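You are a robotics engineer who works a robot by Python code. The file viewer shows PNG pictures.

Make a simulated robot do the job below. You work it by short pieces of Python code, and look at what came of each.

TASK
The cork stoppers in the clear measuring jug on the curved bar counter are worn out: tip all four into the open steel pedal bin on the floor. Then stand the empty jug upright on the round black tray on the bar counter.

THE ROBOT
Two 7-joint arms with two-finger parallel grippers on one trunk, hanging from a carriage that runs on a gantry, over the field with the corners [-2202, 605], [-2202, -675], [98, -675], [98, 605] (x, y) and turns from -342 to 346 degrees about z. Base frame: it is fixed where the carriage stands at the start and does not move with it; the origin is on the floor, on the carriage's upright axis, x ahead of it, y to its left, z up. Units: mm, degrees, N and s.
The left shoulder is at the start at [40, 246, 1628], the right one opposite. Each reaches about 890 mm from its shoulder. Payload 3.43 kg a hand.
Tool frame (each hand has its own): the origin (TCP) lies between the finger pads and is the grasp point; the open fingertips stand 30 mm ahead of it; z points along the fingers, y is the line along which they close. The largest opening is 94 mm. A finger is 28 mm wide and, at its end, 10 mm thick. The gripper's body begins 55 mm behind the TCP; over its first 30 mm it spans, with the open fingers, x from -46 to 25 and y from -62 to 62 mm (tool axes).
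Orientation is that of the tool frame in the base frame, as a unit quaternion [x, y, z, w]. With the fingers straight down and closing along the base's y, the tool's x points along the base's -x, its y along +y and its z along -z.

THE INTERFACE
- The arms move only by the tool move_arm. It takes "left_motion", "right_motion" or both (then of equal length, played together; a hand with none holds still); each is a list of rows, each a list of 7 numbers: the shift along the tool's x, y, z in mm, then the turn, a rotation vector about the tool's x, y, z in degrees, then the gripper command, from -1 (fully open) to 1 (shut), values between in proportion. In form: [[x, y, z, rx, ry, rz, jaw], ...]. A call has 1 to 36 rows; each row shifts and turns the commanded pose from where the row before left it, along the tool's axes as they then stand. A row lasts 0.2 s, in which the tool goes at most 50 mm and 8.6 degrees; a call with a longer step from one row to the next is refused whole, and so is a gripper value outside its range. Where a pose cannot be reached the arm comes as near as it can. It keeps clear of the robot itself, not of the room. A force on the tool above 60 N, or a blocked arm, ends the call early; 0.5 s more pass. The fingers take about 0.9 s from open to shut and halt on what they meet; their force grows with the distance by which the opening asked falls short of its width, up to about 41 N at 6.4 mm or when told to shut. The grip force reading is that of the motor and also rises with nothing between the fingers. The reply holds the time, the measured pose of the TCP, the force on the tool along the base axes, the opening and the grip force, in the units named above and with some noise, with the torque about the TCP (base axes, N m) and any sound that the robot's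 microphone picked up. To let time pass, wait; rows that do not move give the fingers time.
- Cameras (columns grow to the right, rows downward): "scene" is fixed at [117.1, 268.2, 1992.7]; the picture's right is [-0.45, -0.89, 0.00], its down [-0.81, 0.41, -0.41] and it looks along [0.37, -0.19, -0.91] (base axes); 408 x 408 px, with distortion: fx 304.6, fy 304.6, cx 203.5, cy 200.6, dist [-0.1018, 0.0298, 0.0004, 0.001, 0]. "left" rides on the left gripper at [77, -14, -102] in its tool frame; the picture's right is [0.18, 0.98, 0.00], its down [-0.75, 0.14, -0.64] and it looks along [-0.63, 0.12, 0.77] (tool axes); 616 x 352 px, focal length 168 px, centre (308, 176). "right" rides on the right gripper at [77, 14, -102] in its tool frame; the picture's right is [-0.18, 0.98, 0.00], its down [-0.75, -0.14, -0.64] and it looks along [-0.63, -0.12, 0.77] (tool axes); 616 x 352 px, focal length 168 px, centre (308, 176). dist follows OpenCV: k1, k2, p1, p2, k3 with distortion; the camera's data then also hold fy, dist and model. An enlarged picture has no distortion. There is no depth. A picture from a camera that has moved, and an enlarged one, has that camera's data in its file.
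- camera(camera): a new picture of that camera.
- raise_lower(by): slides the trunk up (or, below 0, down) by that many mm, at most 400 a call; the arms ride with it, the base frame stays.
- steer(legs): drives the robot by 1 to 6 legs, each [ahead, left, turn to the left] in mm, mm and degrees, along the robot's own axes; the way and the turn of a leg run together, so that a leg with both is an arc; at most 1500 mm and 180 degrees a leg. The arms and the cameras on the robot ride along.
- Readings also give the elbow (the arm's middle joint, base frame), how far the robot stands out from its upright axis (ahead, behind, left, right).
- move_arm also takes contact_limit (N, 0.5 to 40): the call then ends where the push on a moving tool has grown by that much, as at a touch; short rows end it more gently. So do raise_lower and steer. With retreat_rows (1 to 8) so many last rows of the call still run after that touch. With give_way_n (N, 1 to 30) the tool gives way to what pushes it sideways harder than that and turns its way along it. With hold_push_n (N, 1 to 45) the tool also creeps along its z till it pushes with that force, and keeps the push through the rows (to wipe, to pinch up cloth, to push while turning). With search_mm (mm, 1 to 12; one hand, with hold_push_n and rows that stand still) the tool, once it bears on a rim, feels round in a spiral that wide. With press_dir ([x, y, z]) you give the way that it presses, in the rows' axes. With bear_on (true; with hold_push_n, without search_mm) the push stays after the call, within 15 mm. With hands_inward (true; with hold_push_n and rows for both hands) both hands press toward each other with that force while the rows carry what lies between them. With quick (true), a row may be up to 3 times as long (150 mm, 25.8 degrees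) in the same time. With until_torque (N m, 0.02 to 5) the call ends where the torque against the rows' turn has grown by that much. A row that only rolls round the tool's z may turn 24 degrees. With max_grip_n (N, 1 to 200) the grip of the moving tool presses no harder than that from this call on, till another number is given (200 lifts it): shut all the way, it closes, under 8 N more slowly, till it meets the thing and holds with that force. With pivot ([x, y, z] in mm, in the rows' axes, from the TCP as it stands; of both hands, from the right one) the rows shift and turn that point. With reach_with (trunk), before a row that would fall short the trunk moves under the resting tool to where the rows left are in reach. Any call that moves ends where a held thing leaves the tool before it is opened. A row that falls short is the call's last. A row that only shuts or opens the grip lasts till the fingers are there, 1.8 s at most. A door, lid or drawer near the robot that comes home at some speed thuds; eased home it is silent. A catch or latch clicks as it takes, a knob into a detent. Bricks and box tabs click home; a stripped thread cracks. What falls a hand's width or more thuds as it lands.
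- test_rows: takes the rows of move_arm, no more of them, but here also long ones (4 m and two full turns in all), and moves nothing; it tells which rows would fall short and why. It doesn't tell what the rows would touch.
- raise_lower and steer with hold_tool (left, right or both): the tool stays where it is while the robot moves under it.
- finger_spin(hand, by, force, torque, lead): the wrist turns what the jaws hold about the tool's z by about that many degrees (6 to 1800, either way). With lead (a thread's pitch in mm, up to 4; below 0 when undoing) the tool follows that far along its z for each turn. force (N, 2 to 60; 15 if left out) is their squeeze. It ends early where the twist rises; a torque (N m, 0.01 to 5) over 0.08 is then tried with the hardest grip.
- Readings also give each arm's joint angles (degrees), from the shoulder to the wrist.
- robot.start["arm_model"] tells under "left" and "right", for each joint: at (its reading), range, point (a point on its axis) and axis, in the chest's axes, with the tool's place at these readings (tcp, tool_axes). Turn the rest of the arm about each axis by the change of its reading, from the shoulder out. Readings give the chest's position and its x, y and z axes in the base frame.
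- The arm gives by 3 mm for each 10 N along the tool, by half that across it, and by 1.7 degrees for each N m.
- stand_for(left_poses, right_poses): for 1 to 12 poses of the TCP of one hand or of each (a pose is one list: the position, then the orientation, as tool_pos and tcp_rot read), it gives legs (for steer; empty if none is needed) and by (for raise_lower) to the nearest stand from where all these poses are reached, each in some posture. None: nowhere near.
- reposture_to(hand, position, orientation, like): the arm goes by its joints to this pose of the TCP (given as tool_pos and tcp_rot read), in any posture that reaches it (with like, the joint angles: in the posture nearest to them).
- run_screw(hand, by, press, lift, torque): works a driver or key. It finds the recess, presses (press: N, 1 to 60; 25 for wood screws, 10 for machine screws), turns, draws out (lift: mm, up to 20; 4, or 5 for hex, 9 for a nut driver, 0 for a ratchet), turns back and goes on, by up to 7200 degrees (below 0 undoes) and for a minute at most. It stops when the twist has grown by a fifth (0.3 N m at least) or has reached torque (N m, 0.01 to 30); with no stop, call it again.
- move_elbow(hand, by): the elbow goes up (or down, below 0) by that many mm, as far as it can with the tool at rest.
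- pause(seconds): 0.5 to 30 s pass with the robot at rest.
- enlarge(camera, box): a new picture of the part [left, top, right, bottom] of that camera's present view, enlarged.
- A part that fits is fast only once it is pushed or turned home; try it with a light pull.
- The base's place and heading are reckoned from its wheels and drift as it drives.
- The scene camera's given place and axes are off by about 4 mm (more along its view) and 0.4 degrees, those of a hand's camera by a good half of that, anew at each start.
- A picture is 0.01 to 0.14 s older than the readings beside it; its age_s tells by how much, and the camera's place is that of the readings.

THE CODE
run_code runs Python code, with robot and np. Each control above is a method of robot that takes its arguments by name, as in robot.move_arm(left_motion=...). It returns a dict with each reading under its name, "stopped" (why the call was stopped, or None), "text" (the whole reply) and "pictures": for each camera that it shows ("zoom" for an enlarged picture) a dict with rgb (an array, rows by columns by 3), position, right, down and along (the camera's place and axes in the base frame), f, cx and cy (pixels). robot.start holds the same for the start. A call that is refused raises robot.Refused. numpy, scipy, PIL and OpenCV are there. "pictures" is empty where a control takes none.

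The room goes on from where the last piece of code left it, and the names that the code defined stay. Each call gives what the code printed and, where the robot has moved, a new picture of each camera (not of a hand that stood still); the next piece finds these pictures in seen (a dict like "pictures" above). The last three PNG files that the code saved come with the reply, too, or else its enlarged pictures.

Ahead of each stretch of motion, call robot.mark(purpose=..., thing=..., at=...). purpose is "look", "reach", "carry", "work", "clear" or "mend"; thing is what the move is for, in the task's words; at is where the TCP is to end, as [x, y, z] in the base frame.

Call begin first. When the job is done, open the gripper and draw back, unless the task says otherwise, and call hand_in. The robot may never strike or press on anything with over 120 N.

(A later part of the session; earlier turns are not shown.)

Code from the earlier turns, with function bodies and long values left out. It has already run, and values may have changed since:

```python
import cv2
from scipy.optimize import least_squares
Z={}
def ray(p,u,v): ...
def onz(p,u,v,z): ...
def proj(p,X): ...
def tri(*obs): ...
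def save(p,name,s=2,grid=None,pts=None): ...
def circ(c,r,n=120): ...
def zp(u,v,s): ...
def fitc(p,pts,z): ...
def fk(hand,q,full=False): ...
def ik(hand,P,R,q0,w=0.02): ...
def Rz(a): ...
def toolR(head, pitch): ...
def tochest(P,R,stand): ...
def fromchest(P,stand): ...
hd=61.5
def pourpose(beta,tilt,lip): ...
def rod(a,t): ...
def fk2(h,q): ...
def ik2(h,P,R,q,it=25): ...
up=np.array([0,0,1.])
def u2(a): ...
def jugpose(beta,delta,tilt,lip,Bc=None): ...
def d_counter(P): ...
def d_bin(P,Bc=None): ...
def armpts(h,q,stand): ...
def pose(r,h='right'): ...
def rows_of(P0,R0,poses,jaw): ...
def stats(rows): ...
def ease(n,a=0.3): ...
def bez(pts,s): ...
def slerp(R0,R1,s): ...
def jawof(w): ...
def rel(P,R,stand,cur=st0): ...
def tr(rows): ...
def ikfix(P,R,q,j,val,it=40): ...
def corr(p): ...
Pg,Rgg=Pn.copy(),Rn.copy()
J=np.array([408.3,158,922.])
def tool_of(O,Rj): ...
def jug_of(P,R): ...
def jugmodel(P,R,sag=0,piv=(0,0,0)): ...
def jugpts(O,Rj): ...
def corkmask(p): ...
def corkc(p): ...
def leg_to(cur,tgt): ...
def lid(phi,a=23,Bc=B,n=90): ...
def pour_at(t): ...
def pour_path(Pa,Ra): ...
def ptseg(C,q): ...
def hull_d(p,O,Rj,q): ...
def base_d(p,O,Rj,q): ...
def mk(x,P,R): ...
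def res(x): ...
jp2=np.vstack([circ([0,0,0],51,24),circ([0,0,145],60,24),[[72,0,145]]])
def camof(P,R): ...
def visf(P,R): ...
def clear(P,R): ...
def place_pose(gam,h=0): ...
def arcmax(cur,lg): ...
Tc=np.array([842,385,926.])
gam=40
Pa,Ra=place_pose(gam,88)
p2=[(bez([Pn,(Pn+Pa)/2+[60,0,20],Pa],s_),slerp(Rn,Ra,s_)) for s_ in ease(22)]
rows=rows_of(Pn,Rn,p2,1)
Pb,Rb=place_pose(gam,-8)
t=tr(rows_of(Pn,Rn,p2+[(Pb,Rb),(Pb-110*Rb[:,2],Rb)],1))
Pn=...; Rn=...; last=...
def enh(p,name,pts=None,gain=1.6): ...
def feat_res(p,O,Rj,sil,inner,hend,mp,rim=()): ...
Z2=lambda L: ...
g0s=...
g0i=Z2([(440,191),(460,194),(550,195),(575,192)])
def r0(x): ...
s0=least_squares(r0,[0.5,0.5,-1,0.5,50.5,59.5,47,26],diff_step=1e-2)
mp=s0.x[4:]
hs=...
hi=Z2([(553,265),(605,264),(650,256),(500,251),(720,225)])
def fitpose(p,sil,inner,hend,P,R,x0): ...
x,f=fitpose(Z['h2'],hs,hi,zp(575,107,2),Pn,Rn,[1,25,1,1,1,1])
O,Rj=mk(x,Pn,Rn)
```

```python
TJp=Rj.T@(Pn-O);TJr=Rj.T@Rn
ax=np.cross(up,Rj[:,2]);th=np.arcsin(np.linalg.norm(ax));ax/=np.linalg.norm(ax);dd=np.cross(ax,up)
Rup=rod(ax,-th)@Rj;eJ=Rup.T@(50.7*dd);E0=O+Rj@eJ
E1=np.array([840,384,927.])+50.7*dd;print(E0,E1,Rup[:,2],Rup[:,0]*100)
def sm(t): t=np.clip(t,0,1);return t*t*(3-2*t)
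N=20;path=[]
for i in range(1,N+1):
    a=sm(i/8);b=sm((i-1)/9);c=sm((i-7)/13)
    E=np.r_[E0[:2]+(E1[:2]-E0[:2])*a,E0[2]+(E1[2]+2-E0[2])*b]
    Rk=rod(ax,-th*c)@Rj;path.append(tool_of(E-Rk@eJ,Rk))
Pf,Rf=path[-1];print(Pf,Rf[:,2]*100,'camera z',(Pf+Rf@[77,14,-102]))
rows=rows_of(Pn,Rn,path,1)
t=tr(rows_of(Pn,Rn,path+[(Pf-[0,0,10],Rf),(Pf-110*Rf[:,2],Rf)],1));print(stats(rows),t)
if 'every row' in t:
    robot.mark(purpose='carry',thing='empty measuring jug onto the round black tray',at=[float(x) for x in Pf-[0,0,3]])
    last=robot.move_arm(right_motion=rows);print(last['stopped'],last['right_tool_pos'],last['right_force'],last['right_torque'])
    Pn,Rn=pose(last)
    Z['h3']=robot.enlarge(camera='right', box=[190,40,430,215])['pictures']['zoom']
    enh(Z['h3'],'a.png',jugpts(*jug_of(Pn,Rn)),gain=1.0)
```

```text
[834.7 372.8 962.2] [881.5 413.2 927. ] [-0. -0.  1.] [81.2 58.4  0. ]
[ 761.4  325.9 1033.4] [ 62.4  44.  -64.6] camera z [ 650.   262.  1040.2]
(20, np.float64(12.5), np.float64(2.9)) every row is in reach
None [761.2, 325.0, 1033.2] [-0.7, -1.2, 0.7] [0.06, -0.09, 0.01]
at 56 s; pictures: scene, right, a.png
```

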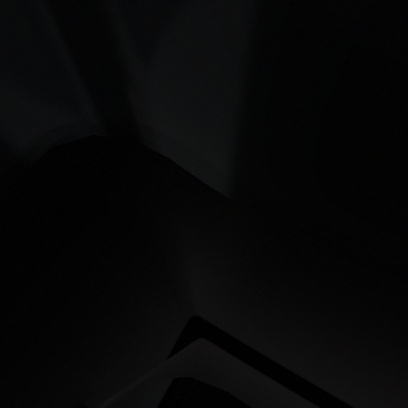

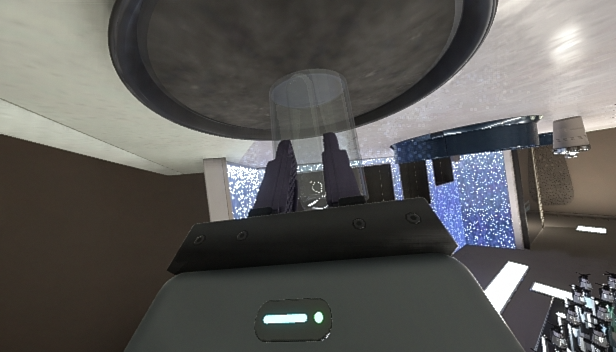

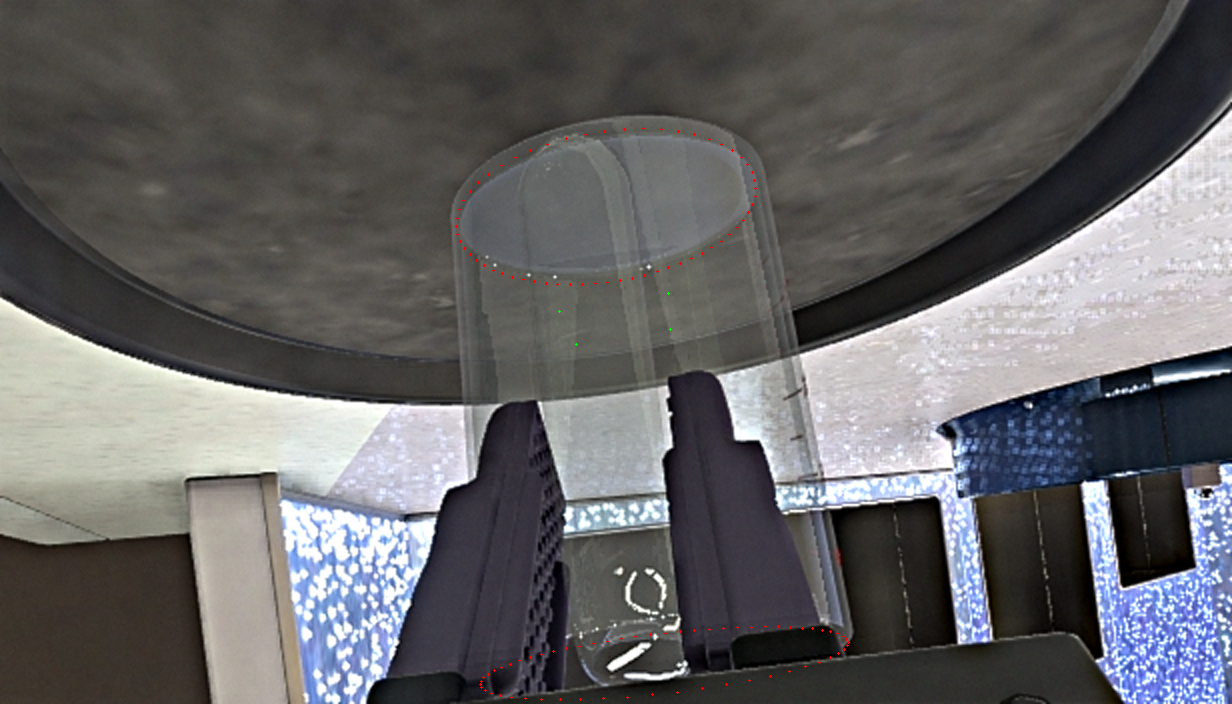

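```python
path=[(Pn-min(i,4)*0.7*dd-[0,0,1.0*i],Rn) for i in range(1,9)]
robot.mark(purpose='carry',thing='empty measuring jug onto the round black tray',at=[float(x) for x in path[3][0]])
last=robot.move_arm(right_motion=rows_of(Pn,Rn,path,1),contact_limit=3);print(last['text'])
Pn,Rn=pose(last)
Z['h4']=robot.enlarge(camera='right', box=[190,40,430,215])['pictures']['zoom']
enh(Z['h4'],'a.png',gain=1.0)
```

```text
clock: 58.2
left_tool_pos: [342.7, 820.5, 1168.9]
left_tcp_rot: [-0.281, 0.96, 0.0, 0.0]
left_force: [-0.6, -0.6, 0.1]
left_torque: [0.02, -0.02, 0.02]
left_grip_width: 94.1
left_gripper_force: 0.1
left_joint angles: [18.6, 2.1, 1.9, 83.1, 6.9, -101.8, -9.3]
left_elbow: [57.3, 608.5, 1316.0]
right_tool_pos: [759.8, 324.3, 1029.1]
right_tcp_rot: [-0.282, 0.861, 0.126, 0.405]
right_force: [-0.5, 0.4, 0.6]
right_torque: [-0.02, -0.02, 0.04]
right_grip_width: 25.8
right_gripper_force: 41.2
right_joint angles: [18.6, -1.8, 33.2, 51.4, -18.7, -23.3, -25.1]
right_elbow: [327.9, 172.2, 1313.6]
right joints allow a turn about the tool's z of: [320.0, -300.0]
trunk travel left (down, up): [-780.0, 1.0]
robot x, y, heading: [50.0, 294.3, 32.9]
stands out: [651.0, 94.0, 346.0, 418.0]
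chest position: [44.7, 292.3, 1627.0]
chest axes: [[0.8418, 0.5398, 0.0001], [-0.5398, 0.8418, 0.0], [-0.0001, 0.0, 1.0]]
stopped in row 7 (right hand): the force on the tool changed by as much as was asked; the commanded pose now lies on the row's line, as far along as the tool got
at 58 s; pictures: scene, right, a.png
```

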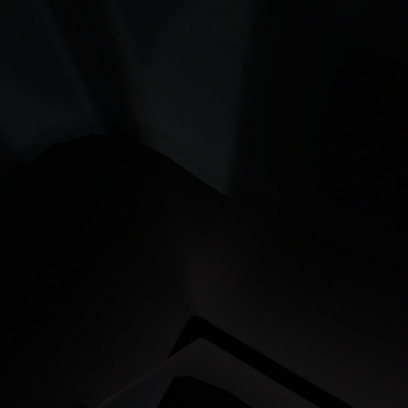

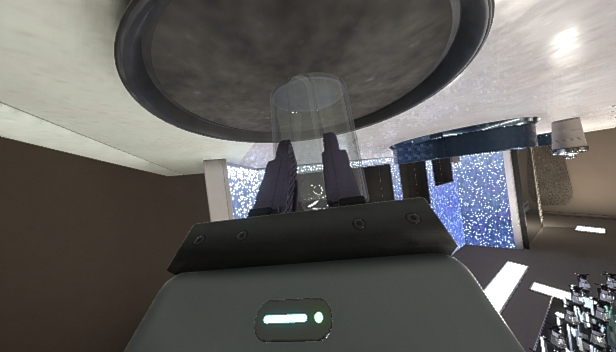

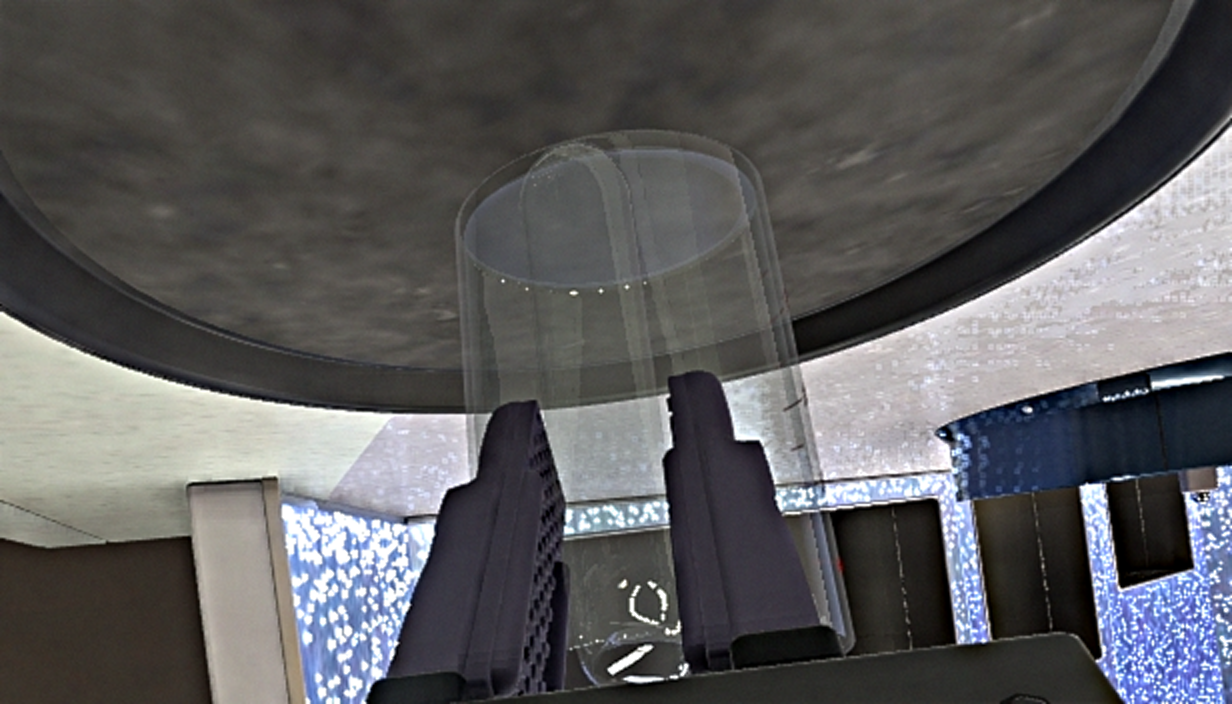

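```python
ss=ease(9,0.35)
path=[(Pn-150*s_*Rn[:,2],Rn) for s_ in ss]
rows=[[0,0,0,0,0,0,jawof(55)]]+rows_of(Pn,Rn,path,jawof(55)+(-1-jawof(55))*np.minimum(1,ss*2))
t=tr(rows);print(stats(rows),t)
if 'every row' in t:
    robot.mark(purpose='clear',thing='measuring jug on the tray',at=[float(x) for x in path[-1][0]])
    last=robot.move_arm(right_motion=rows);print(last['text'])
    Z['f']=robot.enlarge(camera='right', box=[190,20,430,175])['pictures']['zoom']
    enh(Z['f'],'a.png',jugpts(np.array([840,383,925.]),Rup)[:2]+[(circ([*Tc[:2],946],175),(0,255,255))],gain=0.8)
```

```text
(10, np.float64(23.7), np.float64(0.0)) every row is in reach
clock: 61.3
left_tool_pos: [342.6, 820.5, 1168.8]
left_tcp_rot: [-0.281, 0.96, 0.0, 0.0]
left_force: [-0.4, -0.1, -0.1]
left_torque: [0.0, 0.01, -0.02]
left_grip_width: 94.1
left_gripper_force: 0.0
left_joint angles: [18.6, 2.1, 1.9, 83.1, 6.9, -101.8, -9.3]
left_elbow: [56.3, 604.3, 1315.8]
right_tool_pos: [666.2, 257.0, 1124.8]
right_tcp_rot: [-0.282, 0.862, 0.123, 0.403]
right_force: [-0.1, 0.5, -1.1]
right_torque: [0.02, 0.01, -0.01]
right_grip_width: 94.0
right_gripper_force: 0.1
right_joint angles: [-2.6, -10.2, 35.5, 95.4, -32.3, -41.9, -10.5]
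right_elbow: [198.5, 146.0, 1290.0]
right joints allow a turn about the tool's z of: [10.0, -240.0]
trunk travel left (down, up): [-780.0, 1.0]
robot x, y, heading: [50.0, 294.3, 32.9]
stands out: [582.0, 94.0, 346.0, 429.0]
chest position: [44.5, 291.4, 1626.6]
chest axes: [[0.8418, 0.5398, 0.0], [-0.5398, 0.8418, 0.0], [0.0, 0.0, 1.0]]
at 61 s; pictures: scene, right, a.png
```

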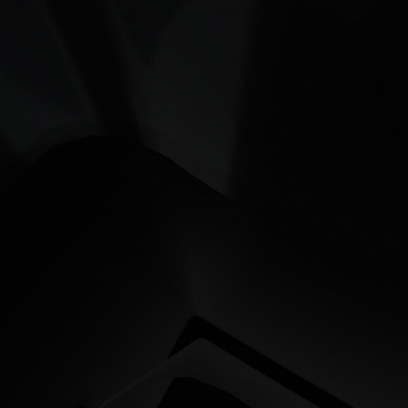

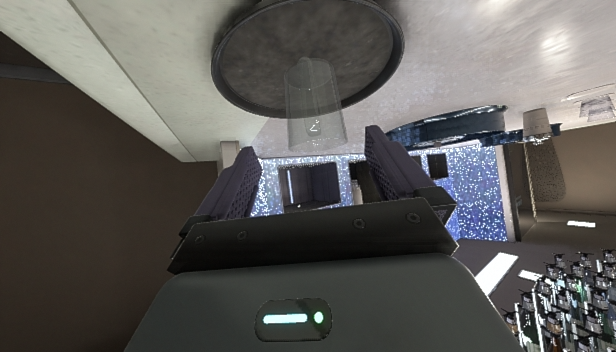

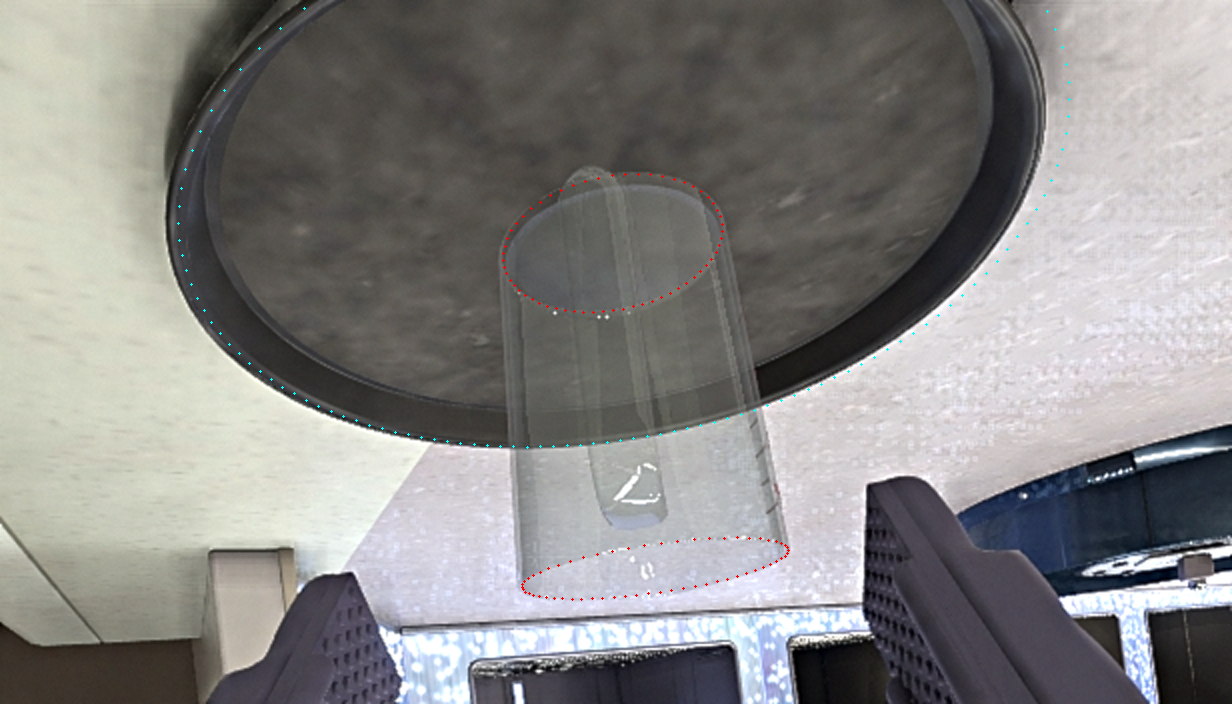

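Request:
hand_in()

```text
Handed in.
```

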